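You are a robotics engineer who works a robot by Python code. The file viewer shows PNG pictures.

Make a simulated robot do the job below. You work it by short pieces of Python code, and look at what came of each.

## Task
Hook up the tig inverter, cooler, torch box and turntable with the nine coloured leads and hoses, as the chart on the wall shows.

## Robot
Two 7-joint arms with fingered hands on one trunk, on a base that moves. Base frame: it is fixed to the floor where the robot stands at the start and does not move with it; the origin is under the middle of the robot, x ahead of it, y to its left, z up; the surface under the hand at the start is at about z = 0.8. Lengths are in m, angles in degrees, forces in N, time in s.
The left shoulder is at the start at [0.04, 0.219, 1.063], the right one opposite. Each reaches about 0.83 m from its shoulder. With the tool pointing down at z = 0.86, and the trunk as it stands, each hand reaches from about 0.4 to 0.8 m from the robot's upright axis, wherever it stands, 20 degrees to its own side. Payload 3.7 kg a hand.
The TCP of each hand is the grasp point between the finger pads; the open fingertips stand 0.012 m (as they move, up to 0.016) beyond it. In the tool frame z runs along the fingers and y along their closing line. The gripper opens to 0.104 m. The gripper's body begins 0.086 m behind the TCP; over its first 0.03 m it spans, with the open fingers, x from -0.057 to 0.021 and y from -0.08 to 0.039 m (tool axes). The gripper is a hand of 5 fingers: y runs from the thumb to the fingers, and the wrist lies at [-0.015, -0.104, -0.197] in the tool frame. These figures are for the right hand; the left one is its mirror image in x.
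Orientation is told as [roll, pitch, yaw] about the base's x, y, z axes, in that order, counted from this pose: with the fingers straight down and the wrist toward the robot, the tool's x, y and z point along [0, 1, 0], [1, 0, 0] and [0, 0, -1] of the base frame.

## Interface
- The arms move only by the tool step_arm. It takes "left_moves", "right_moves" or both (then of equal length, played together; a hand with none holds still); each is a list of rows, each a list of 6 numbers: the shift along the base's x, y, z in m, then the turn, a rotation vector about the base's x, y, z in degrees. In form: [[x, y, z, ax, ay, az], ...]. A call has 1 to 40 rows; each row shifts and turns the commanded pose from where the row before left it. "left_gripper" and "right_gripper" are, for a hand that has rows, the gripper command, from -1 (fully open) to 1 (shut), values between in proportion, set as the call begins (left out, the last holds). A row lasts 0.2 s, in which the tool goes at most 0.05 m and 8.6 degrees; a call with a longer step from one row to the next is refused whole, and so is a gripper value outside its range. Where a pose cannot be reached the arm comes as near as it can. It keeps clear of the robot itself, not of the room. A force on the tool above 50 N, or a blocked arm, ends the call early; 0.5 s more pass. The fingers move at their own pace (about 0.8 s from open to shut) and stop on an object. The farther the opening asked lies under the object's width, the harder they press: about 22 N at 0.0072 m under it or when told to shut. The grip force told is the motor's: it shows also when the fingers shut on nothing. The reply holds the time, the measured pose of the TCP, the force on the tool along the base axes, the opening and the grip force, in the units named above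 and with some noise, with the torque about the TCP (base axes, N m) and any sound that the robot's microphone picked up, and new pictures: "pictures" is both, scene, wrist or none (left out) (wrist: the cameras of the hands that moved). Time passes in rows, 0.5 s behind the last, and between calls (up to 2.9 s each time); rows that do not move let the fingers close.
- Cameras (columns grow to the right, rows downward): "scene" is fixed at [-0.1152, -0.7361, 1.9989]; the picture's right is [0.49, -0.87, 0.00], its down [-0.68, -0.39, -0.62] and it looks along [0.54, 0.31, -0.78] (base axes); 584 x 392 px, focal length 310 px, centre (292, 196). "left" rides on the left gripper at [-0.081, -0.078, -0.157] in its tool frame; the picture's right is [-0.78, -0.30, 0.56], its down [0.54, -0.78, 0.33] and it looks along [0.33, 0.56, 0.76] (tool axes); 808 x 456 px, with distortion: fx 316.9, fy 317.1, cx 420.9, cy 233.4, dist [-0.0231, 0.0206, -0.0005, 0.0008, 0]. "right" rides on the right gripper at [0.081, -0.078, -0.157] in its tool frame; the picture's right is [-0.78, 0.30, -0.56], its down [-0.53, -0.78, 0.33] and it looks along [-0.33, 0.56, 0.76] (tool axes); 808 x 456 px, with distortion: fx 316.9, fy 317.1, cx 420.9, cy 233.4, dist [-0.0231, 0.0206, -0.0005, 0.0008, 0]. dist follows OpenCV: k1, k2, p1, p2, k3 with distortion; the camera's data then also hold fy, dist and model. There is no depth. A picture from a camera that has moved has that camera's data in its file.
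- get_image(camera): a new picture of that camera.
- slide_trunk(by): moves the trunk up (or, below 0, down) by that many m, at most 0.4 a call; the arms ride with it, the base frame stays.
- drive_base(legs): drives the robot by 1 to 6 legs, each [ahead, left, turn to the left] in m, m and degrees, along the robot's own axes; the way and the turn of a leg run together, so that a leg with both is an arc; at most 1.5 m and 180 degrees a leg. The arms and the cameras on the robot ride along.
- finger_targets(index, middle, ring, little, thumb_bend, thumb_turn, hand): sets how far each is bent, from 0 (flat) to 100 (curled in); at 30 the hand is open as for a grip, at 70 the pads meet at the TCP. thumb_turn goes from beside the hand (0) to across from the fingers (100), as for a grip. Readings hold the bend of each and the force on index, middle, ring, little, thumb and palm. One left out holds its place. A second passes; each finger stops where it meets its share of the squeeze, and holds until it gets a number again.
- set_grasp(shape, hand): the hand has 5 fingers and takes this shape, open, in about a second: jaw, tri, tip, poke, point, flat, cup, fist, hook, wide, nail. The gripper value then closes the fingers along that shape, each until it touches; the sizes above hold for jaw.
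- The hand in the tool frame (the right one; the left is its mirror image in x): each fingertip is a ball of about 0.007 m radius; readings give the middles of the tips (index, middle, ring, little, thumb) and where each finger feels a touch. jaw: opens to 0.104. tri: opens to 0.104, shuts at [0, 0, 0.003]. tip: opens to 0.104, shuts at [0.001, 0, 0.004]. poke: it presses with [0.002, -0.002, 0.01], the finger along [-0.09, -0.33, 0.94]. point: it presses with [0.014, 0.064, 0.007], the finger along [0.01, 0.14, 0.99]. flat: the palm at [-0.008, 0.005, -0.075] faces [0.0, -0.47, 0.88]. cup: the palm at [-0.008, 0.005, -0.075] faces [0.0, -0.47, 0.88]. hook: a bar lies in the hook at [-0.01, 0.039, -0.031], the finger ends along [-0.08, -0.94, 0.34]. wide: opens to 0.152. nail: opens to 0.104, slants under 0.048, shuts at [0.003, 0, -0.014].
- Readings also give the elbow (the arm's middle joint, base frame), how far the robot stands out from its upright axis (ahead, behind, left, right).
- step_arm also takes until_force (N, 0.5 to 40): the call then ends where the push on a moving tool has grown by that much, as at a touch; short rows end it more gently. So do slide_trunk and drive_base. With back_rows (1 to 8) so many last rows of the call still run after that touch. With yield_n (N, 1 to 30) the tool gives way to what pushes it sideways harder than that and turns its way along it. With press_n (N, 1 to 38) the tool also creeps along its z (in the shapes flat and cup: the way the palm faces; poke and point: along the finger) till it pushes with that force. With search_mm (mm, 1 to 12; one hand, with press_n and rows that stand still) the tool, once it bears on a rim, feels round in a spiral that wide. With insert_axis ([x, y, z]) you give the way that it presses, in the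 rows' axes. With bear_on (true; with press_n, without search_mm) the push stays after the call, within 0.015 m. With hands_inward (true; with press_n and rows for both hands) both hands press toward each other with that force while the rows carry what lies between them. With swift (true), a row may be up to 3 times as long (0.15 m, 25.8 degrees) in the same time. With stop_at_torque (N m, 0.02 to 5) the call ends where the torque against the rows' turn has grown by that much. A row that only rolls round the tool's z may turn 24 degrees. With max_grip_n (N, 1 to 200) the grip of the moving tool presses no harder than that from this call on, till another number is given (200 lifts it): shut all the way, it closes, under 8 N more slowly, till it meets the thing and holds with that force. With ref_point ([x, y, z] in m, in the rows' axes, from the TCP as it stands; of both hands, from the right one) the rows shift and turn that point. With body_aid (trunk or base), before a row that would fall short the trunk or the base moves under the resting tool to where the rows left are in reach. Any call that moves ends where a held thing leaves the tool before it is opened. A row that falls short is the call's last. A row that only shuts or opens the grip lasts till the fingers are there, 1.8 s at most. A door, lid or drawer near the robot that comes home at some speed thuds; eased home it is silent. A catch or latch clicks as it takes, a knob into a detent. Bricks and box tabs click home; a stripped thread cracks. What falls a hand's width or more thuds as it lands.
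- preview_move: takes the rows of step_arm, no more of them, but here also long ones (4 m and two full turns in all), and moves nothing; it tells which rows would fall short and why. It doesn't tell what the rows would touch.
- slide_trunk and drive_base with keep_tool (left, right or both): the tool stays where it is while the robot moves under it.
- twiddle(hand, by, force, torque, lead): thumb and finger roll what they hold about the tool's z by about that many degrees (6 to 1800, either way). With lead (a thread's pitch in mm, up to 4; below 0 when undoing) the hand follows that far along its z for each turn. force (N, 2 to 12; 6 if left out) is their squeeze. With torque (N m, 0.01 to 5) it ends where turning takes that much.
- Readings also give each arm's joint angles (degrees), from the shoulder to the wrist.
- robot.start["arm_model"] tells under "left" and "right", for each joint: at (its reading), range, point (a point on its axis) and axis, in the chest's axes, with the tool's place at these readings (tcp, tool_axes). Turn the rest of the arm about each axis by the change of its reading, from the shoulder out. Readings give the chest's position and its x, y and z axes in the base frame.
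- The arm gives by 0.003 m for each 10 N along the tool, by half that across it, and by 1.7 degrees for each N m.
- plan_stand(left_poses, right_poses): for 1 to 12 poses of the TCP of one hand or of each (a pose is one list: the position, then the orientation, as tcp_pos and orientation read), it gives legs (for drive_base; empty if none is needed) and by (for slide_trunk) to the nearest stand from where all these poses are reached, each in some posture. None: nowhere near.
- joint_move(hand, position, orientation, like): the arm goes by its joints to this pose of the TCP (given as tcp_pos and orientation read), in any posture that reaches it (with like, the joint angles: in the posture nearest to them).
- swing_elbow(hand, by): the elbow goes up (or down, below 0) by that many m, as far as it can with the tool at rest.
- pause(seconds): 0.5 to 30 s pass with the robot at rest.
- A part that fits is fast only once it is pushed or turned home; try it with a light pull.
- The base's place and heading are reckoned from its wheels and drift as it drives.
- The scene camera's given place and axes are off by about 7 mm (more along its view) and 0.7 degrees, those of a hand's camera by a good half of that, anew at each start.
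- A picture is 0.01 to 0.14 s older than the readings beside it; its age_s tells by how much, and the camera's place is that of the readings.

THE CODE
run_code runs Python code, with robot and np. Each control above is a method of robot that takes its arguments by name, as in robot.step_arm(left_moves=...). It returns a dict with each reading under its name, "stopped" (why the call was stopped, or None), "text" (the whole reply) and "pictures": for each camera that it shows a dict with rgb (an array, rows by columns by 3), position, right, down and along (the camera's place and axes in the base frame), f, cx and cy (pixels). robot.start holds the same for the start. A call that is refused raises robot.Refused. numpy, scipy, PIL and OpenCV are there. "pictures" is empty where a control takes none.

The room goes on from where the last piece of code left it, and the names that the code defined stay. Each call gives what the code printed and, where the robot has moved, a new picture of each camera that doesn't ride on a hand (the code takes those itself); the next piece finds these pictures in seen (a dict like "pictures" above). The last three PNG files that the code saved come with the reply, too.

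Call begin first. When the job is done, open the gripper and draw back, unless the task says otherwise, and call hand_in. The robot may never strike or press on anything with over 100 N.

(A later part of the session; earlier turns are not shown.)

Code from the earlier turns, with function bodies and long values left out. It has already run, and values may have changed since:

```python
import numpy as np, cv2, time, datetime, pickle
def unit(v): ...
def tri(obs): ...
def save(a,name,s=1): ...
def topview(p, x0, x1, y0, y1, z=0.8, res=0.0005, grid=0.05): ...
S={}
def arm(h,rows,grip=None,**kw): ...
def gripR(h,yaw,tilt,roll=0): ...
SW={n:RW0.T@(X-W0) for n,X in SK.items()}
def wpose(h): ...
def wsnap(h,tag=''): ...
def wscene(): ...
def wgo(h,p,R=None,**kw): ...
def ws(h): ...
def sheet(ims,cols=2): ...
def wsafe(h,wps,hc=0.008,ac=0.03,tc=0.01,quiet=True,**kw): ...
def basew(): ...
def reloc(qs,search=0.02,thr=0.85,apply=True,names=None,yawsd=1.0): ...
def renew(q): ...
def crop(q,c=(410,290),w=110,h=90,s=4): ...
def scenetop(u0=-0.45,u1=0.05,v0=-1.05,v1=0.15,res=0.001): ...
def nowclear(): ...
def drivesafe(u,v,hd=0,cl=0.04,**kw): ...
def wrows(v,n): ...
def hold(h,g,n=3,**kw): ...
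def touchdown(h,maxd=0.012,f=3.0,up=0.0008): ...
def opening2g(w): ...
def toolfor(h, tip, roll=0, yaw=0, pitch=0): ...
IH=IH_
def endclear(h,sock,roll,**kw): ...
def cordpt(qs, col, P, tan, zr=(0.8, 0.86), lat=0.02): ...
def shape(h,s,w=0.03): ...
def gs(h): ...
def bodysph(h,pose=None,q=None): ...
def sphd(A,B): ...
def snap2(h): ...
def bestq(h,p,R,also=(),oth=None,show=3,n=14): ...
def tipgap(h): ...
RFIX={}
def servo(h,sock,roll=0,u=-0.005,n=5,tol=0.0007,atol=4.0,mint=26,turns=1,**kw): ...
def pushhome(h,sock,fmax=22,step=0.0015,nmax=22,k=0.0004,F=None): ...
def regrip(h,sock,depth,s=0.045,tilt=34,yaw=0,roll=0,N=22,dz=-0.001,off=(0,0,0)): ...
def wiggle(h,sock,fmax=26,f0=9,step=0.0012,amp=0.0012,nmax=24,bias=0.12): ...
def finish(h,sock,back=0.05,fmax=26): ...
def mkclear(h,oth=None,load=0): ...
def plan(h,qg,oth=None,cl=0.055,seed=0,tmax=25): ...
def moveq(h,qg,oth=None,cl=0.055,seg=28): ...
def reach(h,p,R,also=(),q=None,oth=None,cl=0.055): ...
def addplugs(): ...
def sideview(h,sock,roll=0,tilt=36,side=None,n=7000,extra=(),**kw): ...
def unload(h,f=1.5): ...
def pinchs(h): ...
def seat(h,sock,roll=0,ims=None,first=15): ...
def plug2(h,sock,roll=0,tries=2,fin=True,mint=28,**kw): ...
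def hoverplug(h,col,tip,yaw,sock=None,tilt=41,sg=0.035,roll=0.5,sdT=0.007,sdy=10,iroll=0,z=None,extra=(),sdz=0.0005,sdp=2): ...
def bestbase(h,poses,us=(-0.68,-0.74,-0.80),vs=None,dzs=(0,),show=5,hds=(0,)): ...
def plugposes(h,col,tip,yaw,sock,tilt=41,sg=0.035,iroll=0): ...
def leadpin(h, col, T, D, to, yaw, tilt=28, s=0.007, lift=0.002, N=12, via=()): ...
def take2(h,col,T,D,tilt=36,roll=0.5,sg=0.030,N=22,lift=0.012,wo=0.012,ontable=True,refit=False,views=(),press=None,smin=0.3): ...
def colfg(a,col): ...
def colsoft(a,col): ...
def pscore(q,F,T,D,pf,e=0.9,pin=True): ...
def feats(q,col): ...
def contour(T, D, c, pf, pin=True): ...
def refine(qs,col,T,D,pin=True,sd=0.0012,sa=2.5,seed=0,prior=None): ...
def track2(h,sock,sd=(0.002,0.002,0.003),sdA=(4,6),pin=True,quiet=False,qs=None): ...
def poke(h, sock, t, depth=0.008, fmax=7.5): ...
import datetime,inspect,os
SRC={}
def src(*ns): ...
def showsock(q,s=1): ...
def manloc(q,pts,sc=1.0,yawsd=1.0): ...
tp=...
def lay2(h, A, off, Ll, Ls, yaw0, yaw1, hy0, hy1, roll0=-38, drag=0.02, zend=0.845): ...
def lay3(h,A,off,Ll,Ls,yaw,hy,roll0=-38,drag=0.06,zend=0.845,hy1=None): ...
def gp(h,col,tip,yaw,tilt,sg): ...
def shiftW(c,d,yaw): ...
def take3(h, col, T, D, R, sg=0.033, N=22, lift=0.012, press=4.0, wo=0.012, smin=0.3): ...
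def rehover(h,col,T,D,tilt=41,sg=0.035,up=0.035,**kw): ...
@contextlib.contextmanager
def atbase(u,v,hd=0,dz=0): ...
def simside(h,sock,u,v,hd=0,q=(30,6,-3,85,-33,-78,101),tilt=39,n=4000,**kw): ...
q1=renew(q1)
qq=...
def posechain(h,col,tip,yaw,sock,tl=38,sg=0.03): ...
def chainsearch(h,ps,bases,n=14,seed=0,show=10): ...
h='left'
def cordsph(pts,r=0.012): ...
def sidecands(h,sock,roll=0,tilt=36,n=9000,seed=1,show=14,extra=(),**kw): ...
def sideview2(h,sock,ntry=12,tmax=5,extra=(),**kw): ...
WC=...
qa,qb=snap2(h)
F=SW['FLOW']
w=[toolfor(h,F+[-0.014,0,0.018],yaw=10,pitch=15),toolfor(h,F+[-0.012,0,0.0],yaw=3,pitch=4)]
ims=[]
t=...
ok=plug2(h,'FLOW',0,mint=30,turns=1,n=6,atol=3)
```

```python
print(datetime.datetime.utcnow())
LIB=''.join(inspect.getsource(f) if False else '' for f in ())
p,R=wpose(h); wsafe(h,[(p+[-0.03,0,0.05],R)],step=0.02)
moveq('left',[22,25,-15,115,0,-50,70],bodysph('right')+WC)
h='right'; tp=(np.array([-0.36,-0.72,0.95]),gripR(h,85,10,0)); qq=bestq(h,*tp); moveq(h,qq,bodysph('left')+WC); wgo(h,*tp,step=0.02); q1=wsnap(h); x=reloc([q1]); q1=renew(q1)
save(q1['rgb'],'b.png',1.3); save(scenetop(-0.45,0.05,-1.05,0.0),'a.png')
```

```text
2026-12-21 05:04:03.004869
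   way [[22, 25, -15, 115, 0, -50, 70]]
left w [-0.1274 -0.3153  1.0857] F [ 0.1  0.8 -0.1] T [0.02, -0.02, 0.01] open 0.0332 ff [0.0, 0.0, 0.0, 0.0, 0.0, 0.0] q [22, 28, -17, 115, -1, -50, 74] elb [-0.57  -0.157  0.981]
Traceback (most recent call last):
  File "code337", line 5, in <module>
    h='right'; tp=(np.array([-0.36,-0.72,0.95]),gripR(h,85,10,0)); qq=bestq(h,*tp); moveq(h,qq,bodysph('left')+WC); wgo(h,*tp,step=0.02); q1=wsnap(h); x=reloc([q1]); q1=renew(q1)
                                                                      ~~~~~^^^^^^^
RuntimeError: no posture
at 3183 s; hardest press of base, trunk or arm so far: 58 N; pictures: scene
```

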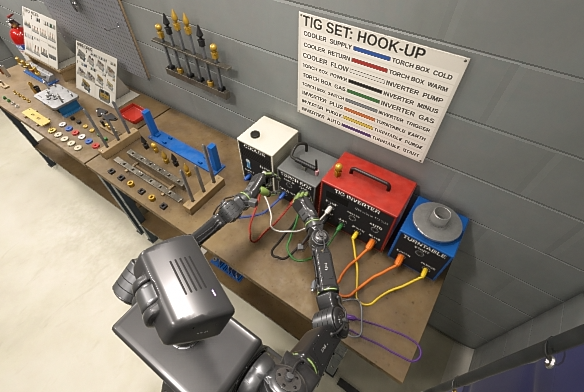

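```python
h='right'; print(sphd(bodysph('left'),bodysph('right')))
moveq(h,[25,12,-25,112,0,-55,50],bodysph('left')+WC); drivesafe(-0.86,-0.42,0)
tp=(np.array([-0.33,-0.72,0.93]),gripR(h,60,15,0)); reach(h,*tp); q1=wsnap(h); x=reloc([q1]); q1=renew(q1)
save(q1['rgb'],'b.png',1.3); save(scenetop(-0.45,0.05,-1.05,0.0),'a.png')
```

```text
0.052894443307775874
   way [[12, 23, -24, 107, 16, 13, 65], [25, 12, -25, 112, 0, -55, 50]]
right w [-0.1443 -0.5735  1.0529] F [-0.4 -0.5 -0.7] T [0.01, -0.02, -0.06] open 0.0196 ff [0.1, 0.0, 0.0, 0.0, 0.0, 0.0] q [26, 13, -26, 112, 0, -56, 52] elb [-0.533 -0.8    0.963]
drive clearance (0.136, 'right tcp', 'inv')
base [-0.86  -0.416  0.002]
   q [22, 40, -16, 107, 25, -80, 58] margin 35 arm 0.156 other 0.343 trunk 0.124
   way [[22, 40, -16, 107, 25, -80, 58]]
right w [-0.3292 -0.7223  0.9298] F [0.7 1.1 0.5] T [0.01, 0.0, -0.01] open 0.0196 ff [0.0, 0.1, 0.0, 0.1, 0.1, 0.1] q [23, 41, -17, 108, 25, -81, 58] elb [-0.708 -0.836  1.016]
reloc: too few rings 1
at 3197 s; hardest press of base, trunk or arm so far: 58 N; pictures: scene, b.png, a.png
```

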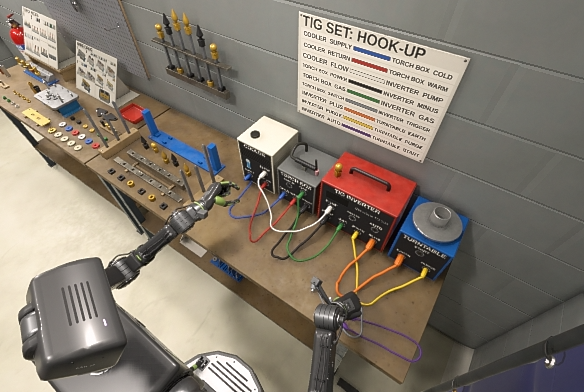

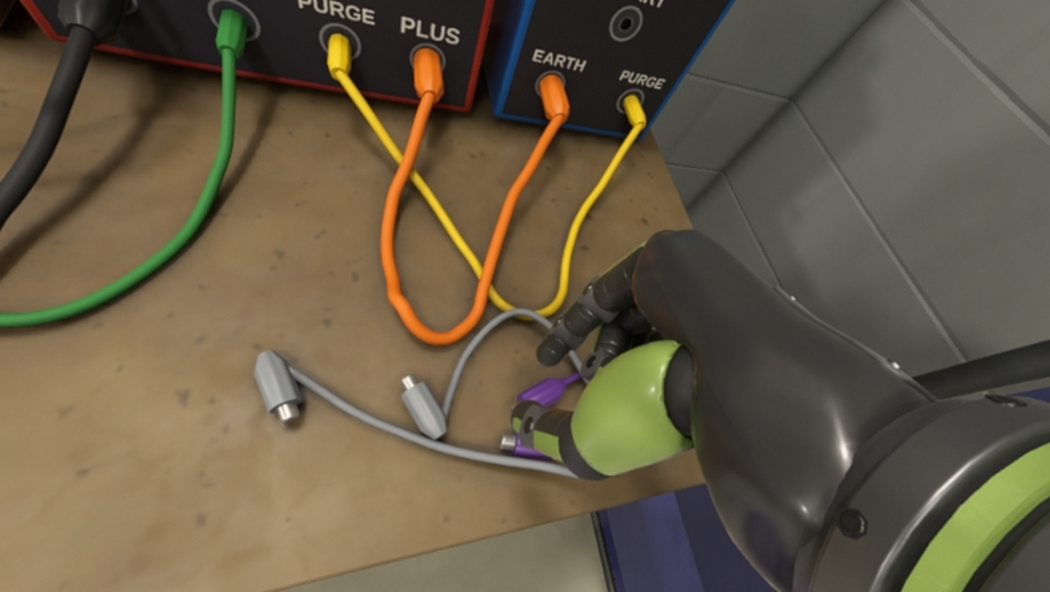

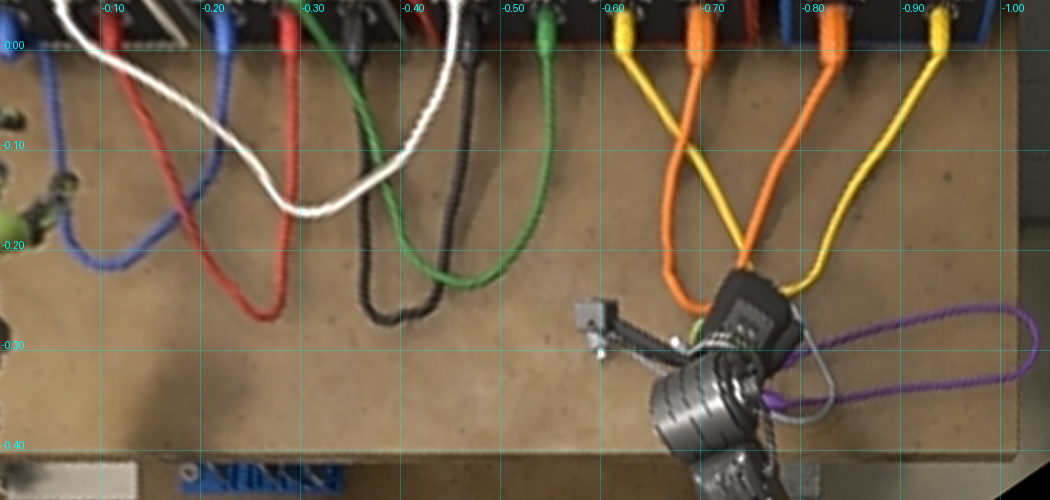

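```python
shape(h,'tri',0.03)
wsafe(h,[(np.array([-0.37,-0.84,0.90]),gripR(h,50,10,0))],step=0.025,quiet=False); q2=wsnap(h)
wsafe(h,[(np.array([-0.33,-0.84,0.89]),gripR(h,20,25,0))],step=0.025,quiet=False); q3=wsnap(h)
save(sheet([q2['rgb'],q3['rgb']],2),'b.png')
save(sheet([topview(q,-0.42,-0.18,-0.92,-0.62,z=0.81,res=0.0005,grid=0.02) for q in(q2,q3)],2),'a.png')
```

```text
check right hand (0.124, 'curl', 'table') arm (0.112, 'upper', 'screen') tip (0.089, 'tcp', 'table') ikerr 0.000 margin 35 q2max 50 [10, 50, -7, 104, 27, -75, 60]
check right hand (0.104, 'curl', 'table') arm (0.119, 'upper', 'screen') tip (0.079, 'tcp', 'table') ikerr 0.000 margin 35 q2max 48 [14, 36, -6, 100, 5, -79, 87]
at 3205 s; hardest press of base, trunk or arm so far: 58 N; pictures: scene, b.png, a.png
```

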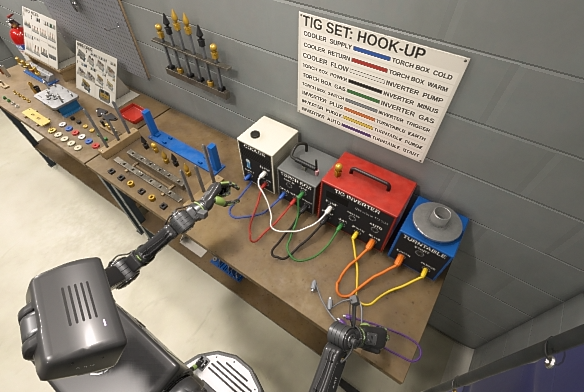

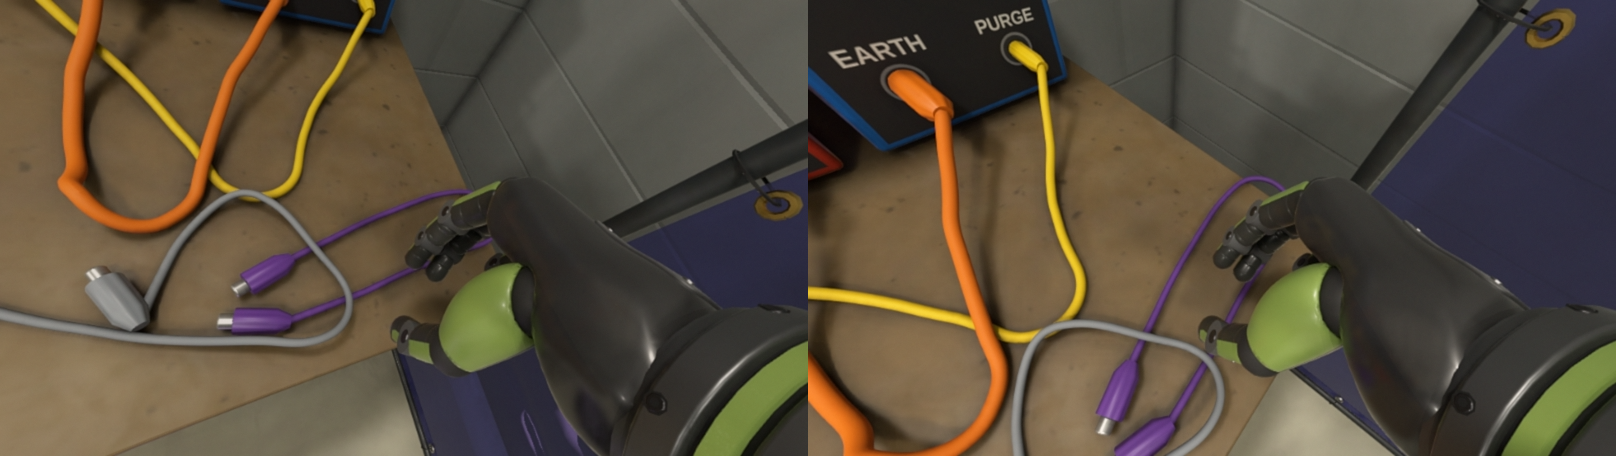

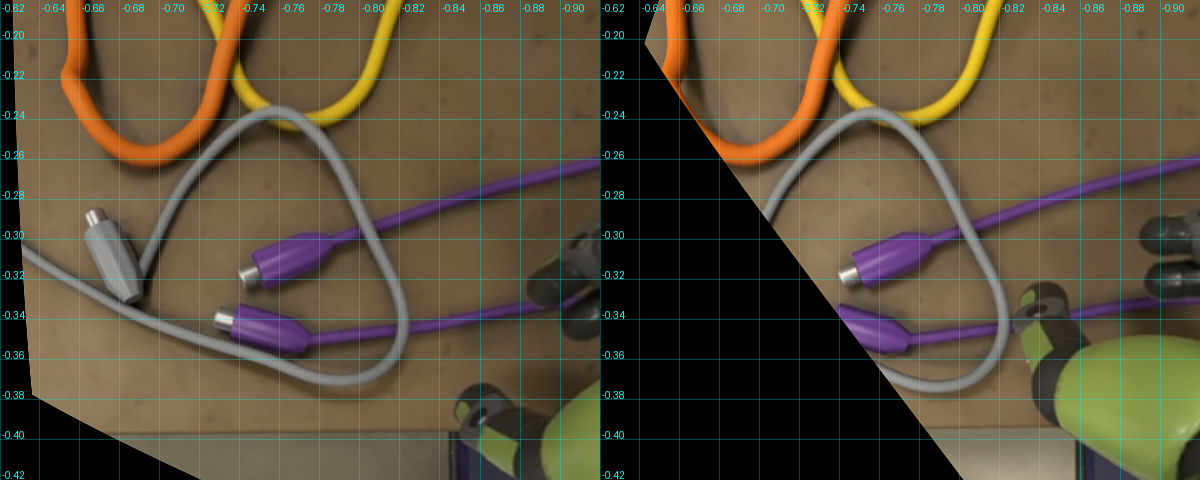

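```python
for P,tan in[((-0.32,-0.817),15),((-0.28,-0.80),22),((-0.236,-0.76),90),((-0.36,-0.816),-25)]:
    X=cordpt([q2,q3],'grey',P,tan,zr=(0.80,0.85),lat=0.015)
print(tri([(q2,(318,250)),(q3,(338,334))]),tri([(q2,(349,297)),(q3,(403,361))]))
```

```text
grey cord [-0.3201 -0.8168  0.8085] sd z 0.0054 score 0.71
grey cord [-0.2816 -0.7961  0.8152] sd z 0.0072 score 0.78
grey cord [-0.2392 -0.76    0.8156] sd z 0.0054 score 0.68
grey cord [-0.3584 -0.8126  0.8264] sd z 0.0137 score 0.72
(array([-0.2915, -0.809 ,  0.7941]), [array([-1.6, -0.4]), array([ 1.6, -0.7])]) (array([-0.3468, -0.8191,  0.822 ]), [array([1. , 0.1]), array([-0.9,  0.6])])
at 3205 s; hardest press of base, trunk or arm so far: 58 N; pictures: none, as the robot has not moved
```

```python
R=gripR(h,16,3,0); G=np.array([-0.317,-0.8155,0.819])
wsafe(h,[(G+[0,0,0.04],R)],grip=opening2g(0.022),quiet=False,step=0.02); wsafe(h,[(G,R)],step=0.008,tc=-1); touchdown(h,0.012,f=2.5,up=0.0003); qa=wsnap(h)
hold(h,1,4,max_grip_n=14); gs(h); qb=wsnap(h)
arm(h,wrows([0,0,0.006],5)+[[0]*6]); qc=wsnap(h)
save(sheet([crop(x,(410,290),110,100,2.5) for x in(qa,qb,qc)],3),'a.png')
```

```text
check right hand (0.087, 'curl', 'table') arm (0.176, 'upper', 'screen') tip (0.048, 'tcp', 'table') ikerr 0.000 margin 18 q2max 34 [32, 28, -20, 81, -2, -97, 81]
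STOPPED: stopped in row 11 (right hand): the force on the tool changed by as much as was asked; the commanded pose now lies on the row's line, as far along as the tool got
touch True tips low [0.8029 0.8011 0.8028]
  open 0.0000 motor 14.1 ff [0.0, 1.0, 0.0, 0.0, 0.3, 0.0] tips [[8.4, 3.3, 4.3], [-0.1, -12.3, 4.9]] touch [(1, [4.2, -0.3, 7.5])]
at 3216 s; hardest press of base, trunk or arm so far: 58 N; pictures: scene, a.png
```

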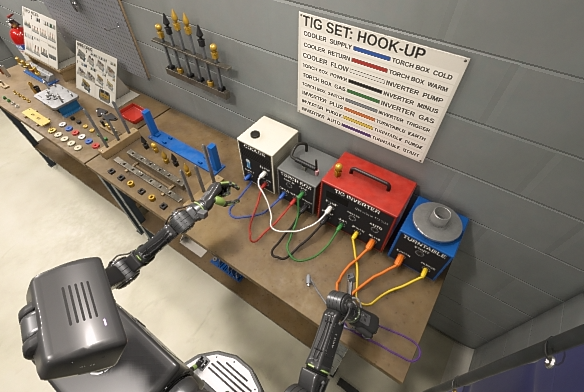

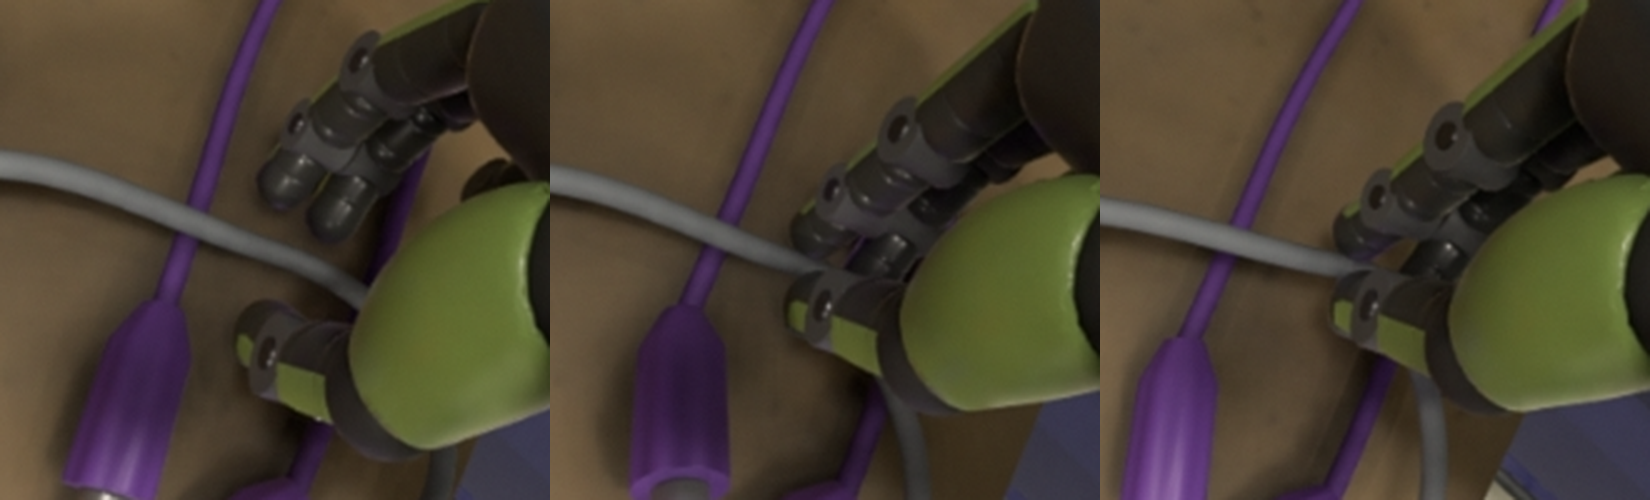

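```python
gs(h); print(S[h+'_fingertips']); save(qc['rgb'],'a.png',2); qs=wscene(); save(crop(qs,(360,325),60,45,8),'b.png')
```

```text
open 0.0000 motor 13.9 ff [0.1, 0.0, 0.0, 0.0, 0.1, 0.1] tips [[10.1, 2.7, 3.9], [3.1, -12.3, 4.1]] touch [(4, [2.0, -3.2, 8.5])]
[[0.0101, 0.0027, 0.0039], [-0.0105, -0.0011, 0.0028], [-0.0251, -0.0037, -0.0653], [-0.038, -0.0048, -0.0707], [0.0031, -0.0123, 0.0041]]
at 3216 s; hardest press of base, trunk or arm so far: 58 N; pictures: a.png, b.png
```

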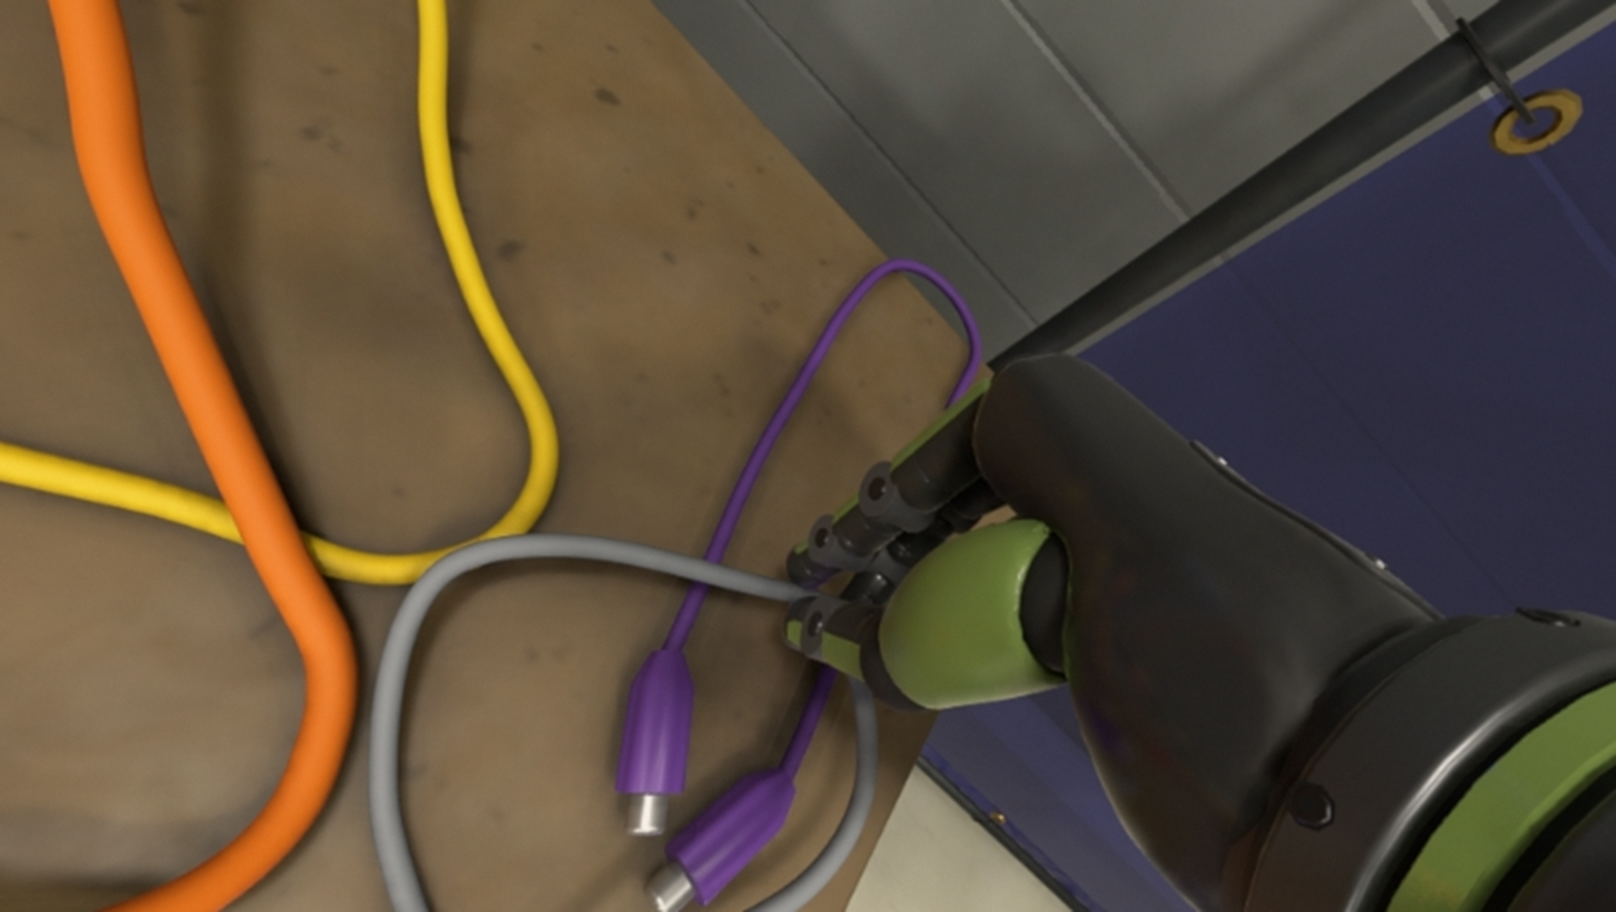

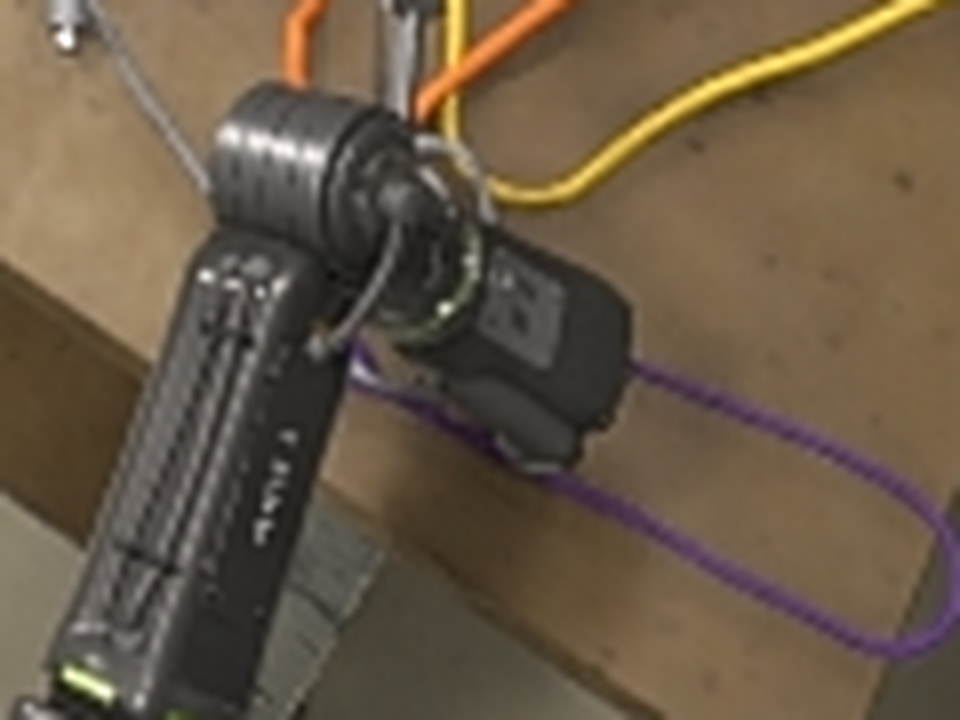

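```python
import datetime
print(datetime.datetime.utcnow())
src('wsnap','snap2','lay3','wsafe','letgo','turnplug','gripR','topview','wscene','scenetop','sheet','crop','save')
```

```text
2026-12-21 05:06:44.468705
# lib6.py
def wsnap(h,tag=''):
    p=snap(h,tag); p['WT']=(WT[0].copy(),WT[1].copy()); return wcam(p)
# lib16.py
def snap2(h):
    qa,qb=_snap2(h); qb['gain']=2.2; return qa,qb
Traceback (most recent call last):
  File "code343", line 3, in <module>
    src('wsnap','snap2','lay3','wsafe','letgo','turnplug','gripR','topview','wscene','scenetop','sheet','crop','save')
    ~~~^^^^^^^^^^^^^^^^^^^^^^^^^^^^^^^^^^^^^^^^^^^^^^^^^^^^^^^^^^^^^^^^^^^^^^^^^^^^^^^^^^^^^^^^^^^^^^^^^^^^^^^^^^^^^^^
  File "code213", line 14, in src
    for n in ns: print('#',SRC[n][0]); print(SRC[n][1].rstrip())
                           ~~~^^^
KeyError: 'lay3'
at 3216 s; hardest press of base, trunk or arm so far: 58 N; pictures: none, as the robot has not moved
```

```python
import inspect, glob, re
print(sorted(glob.glob('/workdir/runs/start0/lib*')))
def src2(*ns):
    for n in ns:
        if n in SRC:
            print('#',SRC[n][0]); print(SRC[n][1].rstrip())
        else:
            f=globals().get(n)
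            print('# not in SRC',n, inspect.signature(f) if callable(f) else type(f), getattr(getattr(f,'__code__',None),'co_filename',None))
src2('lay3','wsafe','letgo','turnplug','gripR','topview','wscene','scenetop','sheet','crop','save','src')
```

```text
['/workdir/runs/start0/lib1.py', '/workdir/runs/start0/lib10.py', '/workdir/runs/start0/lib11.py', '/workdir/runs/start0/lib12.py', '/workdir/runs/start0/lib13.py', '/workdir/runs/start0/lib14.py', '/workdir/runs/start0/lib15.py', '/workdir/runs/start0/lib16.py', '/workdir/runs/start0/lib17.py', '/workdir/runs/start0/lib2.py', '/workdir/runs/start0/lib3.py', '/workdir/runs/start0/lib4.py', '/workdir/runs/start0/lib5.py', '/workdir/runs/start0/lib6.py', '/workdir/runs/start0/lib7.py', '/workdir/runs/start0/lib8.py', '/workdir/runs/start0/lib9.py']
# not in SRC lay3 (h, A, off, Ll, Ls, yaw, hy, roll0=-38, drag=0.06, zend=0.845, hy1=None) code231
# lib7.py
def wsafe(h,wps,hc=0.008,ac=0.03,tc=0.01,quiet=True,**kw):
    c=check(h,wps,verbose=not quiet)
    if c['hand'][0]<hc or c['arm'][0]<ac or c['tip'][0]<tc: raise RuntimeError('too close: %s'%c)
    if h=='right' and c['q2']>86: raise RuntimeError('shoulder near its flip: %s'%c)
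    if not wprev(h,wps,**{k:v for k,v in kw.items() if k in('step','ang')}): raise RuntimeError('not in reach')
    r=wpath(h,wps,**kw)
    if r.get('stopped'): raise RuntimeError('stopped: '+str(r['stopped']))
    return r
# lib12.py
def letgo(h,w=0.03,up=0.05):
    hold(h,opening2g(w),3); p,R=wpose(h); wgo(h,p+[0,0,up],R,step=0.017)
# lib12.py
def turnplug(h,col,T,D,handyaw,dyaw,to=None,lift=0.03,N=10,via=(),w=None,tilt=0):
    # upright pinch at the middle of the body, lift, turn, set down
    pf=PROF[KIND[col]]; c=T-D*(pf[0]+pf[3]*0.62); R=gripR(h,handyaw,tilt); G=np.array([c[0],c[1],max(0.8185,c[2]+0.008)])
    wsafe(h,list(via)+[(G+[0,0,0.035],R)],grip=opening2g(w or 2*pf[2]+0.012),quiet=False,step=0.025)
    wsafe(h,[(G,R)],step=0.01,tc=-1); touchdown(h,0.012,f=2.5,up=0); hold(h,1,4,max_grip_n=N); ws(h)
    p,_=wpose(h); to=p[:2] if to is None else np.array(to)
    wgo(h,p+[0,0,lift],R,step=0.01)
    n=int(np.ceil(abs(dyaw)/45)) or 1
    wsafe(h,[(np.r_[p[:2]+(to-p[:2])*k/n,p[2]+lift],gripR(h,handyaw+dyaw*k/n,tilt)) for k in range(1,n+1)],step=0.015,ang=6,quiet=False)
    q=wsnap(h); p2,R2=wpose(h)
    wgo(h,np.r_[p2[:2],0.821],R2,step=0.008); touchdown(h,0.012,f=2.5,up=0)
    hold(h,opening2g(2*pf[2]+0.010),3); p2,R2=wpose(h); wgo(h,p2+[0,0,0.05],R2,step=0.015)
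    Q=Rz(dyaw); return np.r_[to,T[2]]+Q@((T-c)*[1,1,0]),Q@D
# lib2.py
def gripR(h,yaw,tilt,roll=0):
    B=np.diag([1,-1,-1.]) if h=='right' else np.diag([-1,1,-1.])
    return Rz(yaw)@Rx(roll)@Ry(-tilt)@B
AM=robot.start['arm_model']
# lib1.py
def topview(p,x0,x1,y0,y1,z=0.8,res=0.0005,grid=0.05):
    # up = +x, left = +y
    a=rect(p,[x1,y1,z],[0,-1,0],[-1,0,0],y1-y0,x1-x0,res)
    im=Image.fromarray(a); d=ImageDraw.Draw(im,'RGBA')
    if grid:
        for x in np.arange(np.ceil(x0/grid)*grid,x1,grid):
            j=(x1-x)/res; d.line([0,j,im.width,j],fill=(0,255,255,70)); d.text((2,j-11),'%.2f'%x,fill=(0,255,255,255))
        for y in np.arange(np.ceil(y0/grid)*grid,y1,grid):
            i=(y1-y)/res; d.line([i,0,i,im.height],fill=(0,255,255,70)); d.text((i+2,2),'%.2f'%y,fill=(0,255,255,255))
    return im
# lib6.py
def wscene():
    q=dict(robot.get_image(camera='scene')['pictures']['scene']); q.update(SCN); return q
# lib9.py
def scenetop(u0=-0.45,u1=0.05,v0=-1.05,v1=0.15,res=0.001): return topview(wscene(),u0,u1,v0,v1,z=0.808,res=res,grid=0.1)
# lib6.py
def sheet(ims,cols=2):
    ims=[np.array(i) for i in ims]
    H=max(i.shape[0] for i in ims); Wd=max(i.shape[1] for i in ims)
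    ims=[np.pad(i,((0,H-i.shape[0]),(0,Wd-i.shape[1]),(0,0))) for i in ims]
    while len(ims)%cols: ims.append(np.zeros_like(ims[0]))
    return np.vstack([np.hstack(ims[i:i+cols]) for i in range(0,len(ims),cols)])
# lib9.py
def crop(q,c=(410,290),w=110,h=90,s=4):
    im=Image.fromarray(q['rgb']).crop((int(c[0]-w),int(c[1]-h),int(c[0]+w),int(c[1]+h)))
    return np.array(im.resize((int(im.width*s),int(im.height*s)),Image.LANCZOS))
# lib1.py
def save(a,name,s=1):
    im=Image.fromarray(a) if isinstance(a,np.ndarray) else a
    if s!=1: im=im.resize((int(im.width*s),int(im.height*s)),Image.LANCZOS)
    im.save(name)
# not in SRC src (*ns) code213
at 3216 s; hardest press of base, trunk or arm so far: 58 N; pictures: none, as the robot has not moved
```

```python
qr=wsnap('right'); ql=wsnap('left')
save(sheet([qr['rgb'],ql['rgb']],1),'a.png',1.4)
save(scenetop(u0=-0.5,u1=0.05,v0=-1.1,v1=-0.3,res=0.0008),'b.png')
print(wpose('right'),wpose('left'),basew())
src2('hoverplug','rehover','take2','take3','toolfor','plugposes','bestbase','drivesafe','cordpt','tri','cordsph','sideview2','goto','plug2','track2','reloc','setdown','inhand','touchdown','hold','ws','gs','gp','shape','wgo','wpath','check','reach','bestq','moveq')
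```

```text
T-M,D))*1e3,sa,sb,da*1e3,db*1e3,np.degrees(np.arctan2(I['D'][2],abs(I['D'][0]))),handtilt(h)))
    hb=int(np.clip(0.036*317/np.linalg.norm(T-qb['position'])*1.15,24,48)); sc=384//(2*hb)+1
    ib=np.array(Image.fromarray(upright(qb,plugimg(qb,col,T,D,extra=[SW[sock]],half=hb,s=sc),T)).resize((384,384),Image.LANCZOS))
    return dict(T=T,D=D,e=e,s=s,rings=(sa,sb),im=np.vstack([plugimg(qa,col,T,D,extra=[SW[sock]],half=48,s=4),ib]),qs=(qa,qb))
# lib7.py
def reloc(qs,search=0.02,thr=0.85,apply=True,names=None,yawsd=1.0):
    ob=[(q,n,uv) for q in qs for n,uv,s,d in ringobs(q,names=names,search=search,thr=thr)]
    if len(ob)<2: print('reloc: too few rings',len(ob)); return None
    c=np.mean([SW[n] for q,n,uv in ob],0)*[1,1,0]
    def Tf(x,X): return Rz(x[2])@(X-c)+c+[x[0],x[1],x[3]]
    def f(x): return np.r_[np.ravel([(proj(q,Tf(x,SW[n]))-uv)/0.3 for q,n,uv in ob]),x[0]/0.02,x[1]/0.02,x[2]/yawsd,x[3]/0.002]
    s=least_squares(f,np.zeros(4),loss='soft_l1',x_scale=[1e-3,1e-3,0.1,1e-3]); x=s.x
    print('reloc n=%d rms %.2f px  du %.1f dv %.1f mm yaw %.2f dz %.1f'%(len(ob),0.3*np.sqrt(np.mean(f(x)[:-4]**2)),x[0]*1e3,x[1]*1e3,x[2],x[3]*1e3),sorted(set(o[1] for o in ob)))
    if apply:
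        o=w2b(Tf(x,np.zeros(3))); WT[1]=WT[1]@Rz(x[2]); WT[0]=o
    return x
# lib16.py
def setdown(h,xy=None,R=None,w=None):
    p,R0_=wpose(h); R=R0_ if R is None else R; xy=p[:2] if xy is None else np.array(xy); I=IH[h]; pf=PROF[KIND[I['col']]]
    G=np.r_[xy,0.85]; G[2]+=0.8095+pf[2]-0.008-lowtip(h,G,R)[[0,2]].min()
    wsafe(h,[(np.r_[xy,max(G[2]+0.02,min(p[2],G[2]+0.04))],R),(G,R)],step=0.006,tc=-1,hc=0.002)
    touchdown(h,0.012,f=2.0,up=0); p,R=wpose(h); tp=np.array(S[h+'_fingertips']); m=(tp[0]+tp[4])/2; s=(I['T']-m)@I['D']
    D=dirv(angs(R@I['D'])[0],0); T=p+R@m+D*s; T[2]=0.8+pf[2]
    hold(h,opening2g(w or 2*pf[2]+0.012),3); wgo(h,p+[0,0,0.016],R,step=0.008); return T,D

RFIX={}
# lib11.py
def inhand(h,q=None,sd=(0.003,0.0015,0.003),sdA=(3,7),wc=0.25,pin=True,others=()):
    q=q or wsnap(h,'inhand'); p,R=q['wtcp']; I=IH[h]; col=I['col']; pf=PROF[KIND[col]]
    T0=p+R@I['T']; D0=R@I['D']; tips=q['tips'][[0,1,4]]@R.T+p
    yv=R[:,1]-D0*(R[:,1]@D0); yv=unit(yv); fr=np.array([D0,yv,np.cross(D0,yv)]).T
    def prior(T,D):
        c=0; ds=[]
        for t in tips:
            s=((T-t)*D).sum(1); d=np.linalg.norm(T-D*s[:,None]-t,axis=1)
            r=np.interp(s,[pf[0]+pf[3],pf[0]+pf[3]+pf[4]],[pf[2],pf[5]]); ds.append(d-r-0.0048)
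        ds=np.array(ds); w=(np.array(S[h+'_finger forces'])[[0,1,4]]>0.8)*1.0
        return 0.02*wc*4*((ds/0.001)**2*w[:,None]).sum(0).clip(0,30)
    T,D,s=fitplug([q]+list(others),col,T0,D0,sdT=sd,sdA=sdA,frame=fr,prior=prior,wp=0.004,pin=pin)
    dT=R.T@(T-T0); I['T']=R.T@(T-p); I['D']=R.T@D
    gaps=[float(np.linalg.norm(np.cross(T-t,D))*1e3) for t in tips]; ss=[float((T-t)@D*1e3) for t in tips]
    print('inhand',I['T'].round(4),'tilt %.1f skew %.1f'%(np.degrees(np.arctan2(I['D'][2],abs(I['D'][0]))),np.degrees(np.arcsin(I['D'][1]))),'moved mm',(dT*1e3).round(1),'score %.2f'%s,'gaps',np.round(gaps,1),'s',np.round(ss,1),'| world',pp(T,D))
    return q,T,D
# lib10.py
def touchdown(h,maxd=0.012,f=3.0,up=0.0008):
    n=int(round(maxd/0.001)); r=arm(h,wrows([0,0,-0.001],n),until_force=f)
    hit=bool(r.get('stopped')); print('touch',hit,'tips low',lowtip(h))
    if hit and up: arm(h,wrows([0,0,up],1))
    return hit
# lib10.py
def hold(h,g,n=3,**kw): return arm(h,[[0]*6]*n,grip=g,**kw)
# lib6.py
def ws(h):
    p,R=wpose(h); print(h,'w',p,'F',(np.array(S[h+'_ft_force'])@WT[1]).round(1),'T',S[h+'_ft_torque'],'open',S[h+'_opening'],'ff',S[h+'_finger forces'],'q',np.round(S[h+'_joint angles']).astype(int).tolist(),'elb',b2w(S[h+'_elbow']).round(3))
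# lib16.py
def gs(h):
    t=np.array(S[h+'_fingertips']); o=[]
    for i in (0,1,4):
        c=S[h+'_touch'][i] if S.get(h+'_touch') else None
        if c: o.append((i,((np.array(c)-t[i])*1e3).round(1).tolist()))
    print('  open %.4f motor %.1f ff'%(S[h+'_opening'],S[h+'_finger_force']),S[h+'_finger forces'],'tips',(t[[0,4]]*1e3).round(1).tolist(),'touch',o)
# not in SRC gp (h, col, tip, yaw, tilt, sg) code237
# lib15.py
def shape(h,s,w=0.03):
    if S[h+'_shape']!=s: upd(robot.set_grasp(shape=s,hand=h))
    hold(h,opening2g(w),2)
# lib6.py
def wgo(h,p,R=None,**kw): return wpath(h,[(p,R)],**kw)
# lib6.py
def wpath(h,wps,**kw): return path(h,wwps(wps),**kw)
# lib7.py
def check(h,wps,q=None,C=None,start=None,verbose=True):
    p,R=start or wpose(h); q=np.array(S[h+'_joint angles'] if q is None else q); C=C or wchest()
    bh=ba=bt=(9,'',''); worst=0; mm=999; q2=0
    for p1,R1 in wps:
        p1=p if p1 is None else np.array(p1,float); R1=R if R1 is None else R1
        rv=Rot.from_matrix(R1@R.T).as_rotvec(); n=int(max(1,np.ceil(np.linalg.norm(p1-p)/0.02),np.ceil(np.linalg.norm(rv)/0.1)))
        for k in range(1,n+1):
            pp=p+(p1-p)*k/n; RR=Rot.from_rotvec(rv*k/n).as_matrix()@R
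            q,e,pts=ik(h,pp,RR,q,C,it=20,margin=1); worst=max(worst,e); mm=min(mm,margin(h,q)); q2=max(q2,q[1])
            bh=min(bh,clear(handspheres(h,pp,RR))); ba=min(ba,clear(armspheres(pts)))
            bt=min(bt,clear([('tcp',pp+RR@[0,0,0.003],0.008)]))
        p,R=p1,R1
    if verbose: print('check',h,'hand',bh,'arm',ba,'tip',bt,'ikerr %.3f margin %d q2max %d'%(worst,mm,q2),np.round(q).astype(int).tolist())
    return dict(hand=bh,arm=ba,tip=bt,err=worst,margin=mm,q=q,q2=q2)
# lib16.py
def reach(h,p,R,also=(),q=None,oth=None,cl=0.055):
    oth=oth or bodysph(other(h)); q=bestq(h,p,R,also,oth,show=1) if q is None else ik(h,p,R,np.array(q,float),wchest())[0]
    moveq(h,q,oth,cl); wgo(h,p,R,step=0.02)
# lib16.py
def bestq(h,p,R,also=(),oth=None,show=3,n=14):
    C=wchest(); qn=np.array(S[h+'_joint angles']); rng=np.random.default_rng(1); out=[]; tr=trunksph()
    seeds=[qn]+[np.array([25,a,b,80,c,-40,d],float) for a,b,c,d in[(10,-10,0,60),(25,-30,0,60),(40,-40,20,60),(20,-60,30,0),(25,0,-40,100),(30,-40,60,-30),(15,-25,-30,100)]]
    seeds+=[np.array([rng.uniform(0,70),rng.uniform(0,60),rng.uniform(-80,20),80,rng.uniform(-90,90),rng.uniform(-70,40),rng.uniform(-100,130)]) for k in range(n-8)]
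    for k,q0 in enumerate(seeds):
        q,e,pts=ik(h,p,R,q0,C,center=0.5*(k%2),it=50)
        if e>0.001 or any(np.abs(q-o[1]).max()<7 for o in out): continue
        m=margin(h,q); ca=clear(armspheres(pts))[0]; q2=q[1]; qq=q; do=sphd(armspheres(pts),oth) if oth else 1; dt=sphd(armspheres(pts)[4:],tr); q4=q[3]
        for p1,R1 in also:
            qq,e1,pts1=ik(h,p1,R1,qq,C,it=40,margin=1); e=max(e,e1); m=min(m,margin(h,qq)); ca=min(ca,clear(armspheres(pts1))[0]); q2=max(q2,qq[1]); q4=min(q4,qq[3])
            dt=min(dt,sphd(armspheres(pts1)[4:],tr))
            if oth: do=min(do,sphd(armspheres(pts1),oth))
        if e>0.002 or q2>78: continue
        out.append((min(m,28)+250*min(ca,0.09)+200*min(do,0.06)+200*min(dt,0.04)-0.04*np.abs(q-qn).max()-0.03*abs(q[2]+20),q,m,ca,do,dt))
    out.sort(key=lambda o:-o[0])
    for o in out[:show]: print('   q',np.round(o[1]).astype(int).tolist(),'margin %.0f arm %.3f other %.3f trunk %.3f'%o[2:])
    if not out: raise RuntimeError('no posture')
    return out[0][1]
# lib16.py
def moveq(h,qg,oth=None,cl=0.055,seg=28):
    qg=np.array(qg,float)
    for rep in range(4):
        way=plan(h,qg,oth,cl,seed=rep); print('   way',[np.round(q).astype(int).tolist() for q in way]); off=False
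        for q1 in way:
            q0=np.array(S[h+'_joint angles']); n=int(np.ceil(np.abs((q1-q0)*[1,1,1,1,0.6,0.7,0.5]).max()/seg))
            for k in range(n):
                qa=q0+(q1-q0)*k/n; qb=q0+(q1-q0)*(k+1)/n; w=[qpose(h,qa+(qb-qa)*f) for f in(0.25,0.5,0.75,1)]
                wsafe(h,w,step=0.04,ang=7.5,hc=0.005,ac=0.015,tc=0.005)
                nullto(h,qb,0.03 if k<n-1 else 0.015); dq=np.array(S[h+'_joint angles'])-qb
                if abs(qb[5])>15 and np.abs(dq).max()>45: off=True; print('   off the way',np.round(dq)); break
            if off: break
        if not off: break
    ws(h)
at 3217 s; hardest press of base, trunk or arm so far: 58 N; pictures: scene, a.png, b.png
```

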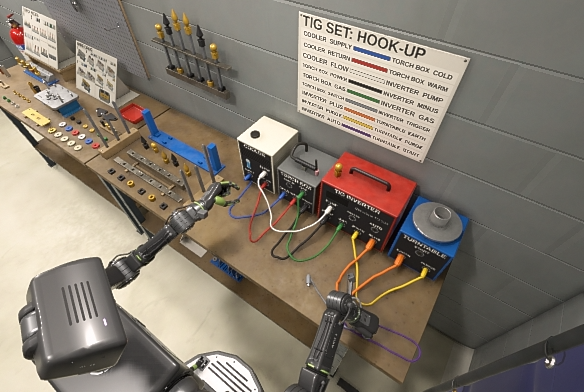

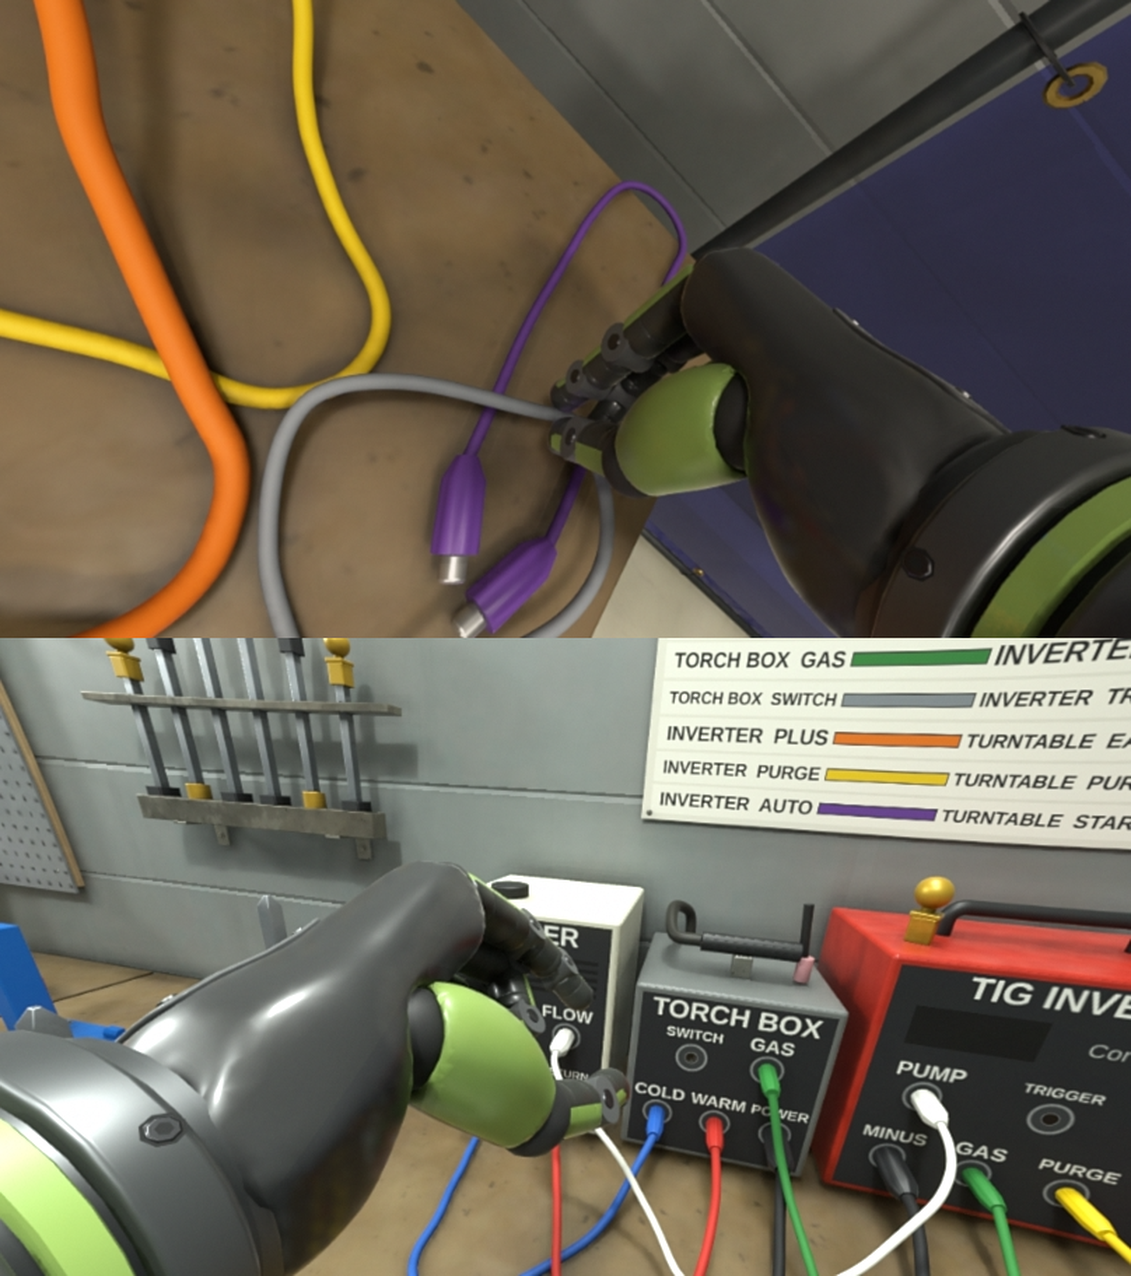

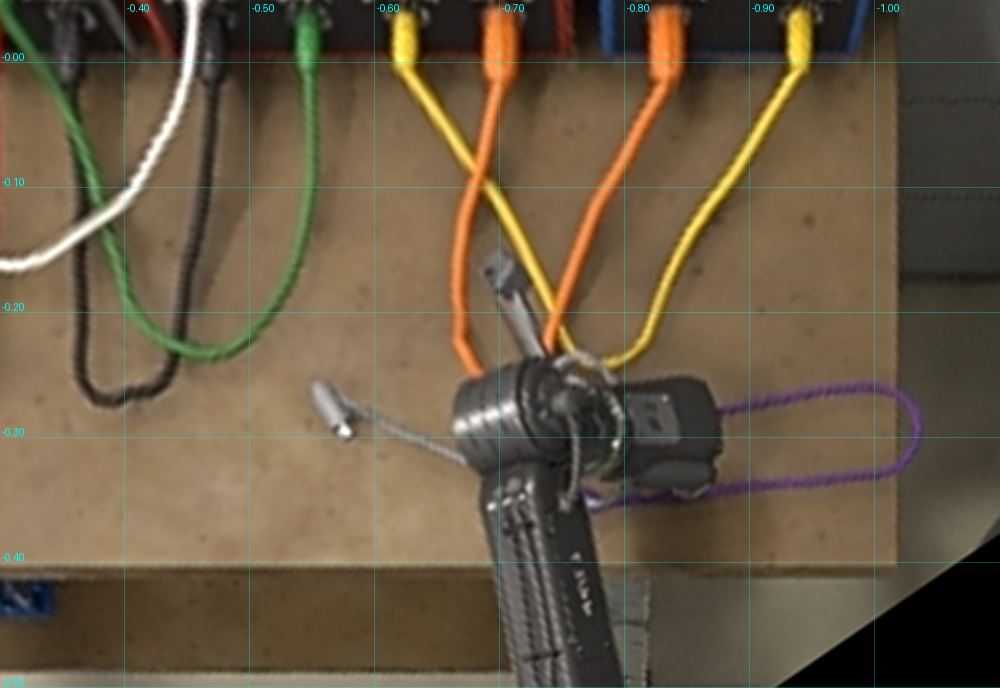

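```python
p,R=wpose('right'); print(p)
wsafe('right',[(p+[0,0.005,0.04],R)],step=0.008); gs('right'); ws('right')
qr=wsnap('right'); save(sheet([qr['rgb'],crop(qr,c=(410,300),w=101,h=57,s=4)],1),'a.png',1.4)
save(scenetop(u0=-0.5,u1=0.05,v0=-1.1,v1=-0.3,res=0.0008),'b.png')
```

```text
[-0.3169 -0.8172  0.8433]
  open 0.0000 motor 14.4 ff [0.0, 0.1, 0.0, 0.1, 0.0, 0.0] tips [[10.1, 2.7, 3.9], [3.1, -12.3, 4.1]] touch [(4, [2.0, -3.2, 8.5])]
right w [-0.3168 -0.811   0.8829] F [0.6 1.1 0.4] T [0.01, 0.03, -0.01] open 0.0 ff [0.0, 0.1, 0.0, 0.1, 0.0, 0.0] q [33, 28, -18, 84, -2, -101, 80] elb [-0.651 -0.776  1.006]
at 3219 s; hardest press of base, trunk or arm so far: 58 N; pictures: scene, a.png, b.png
```

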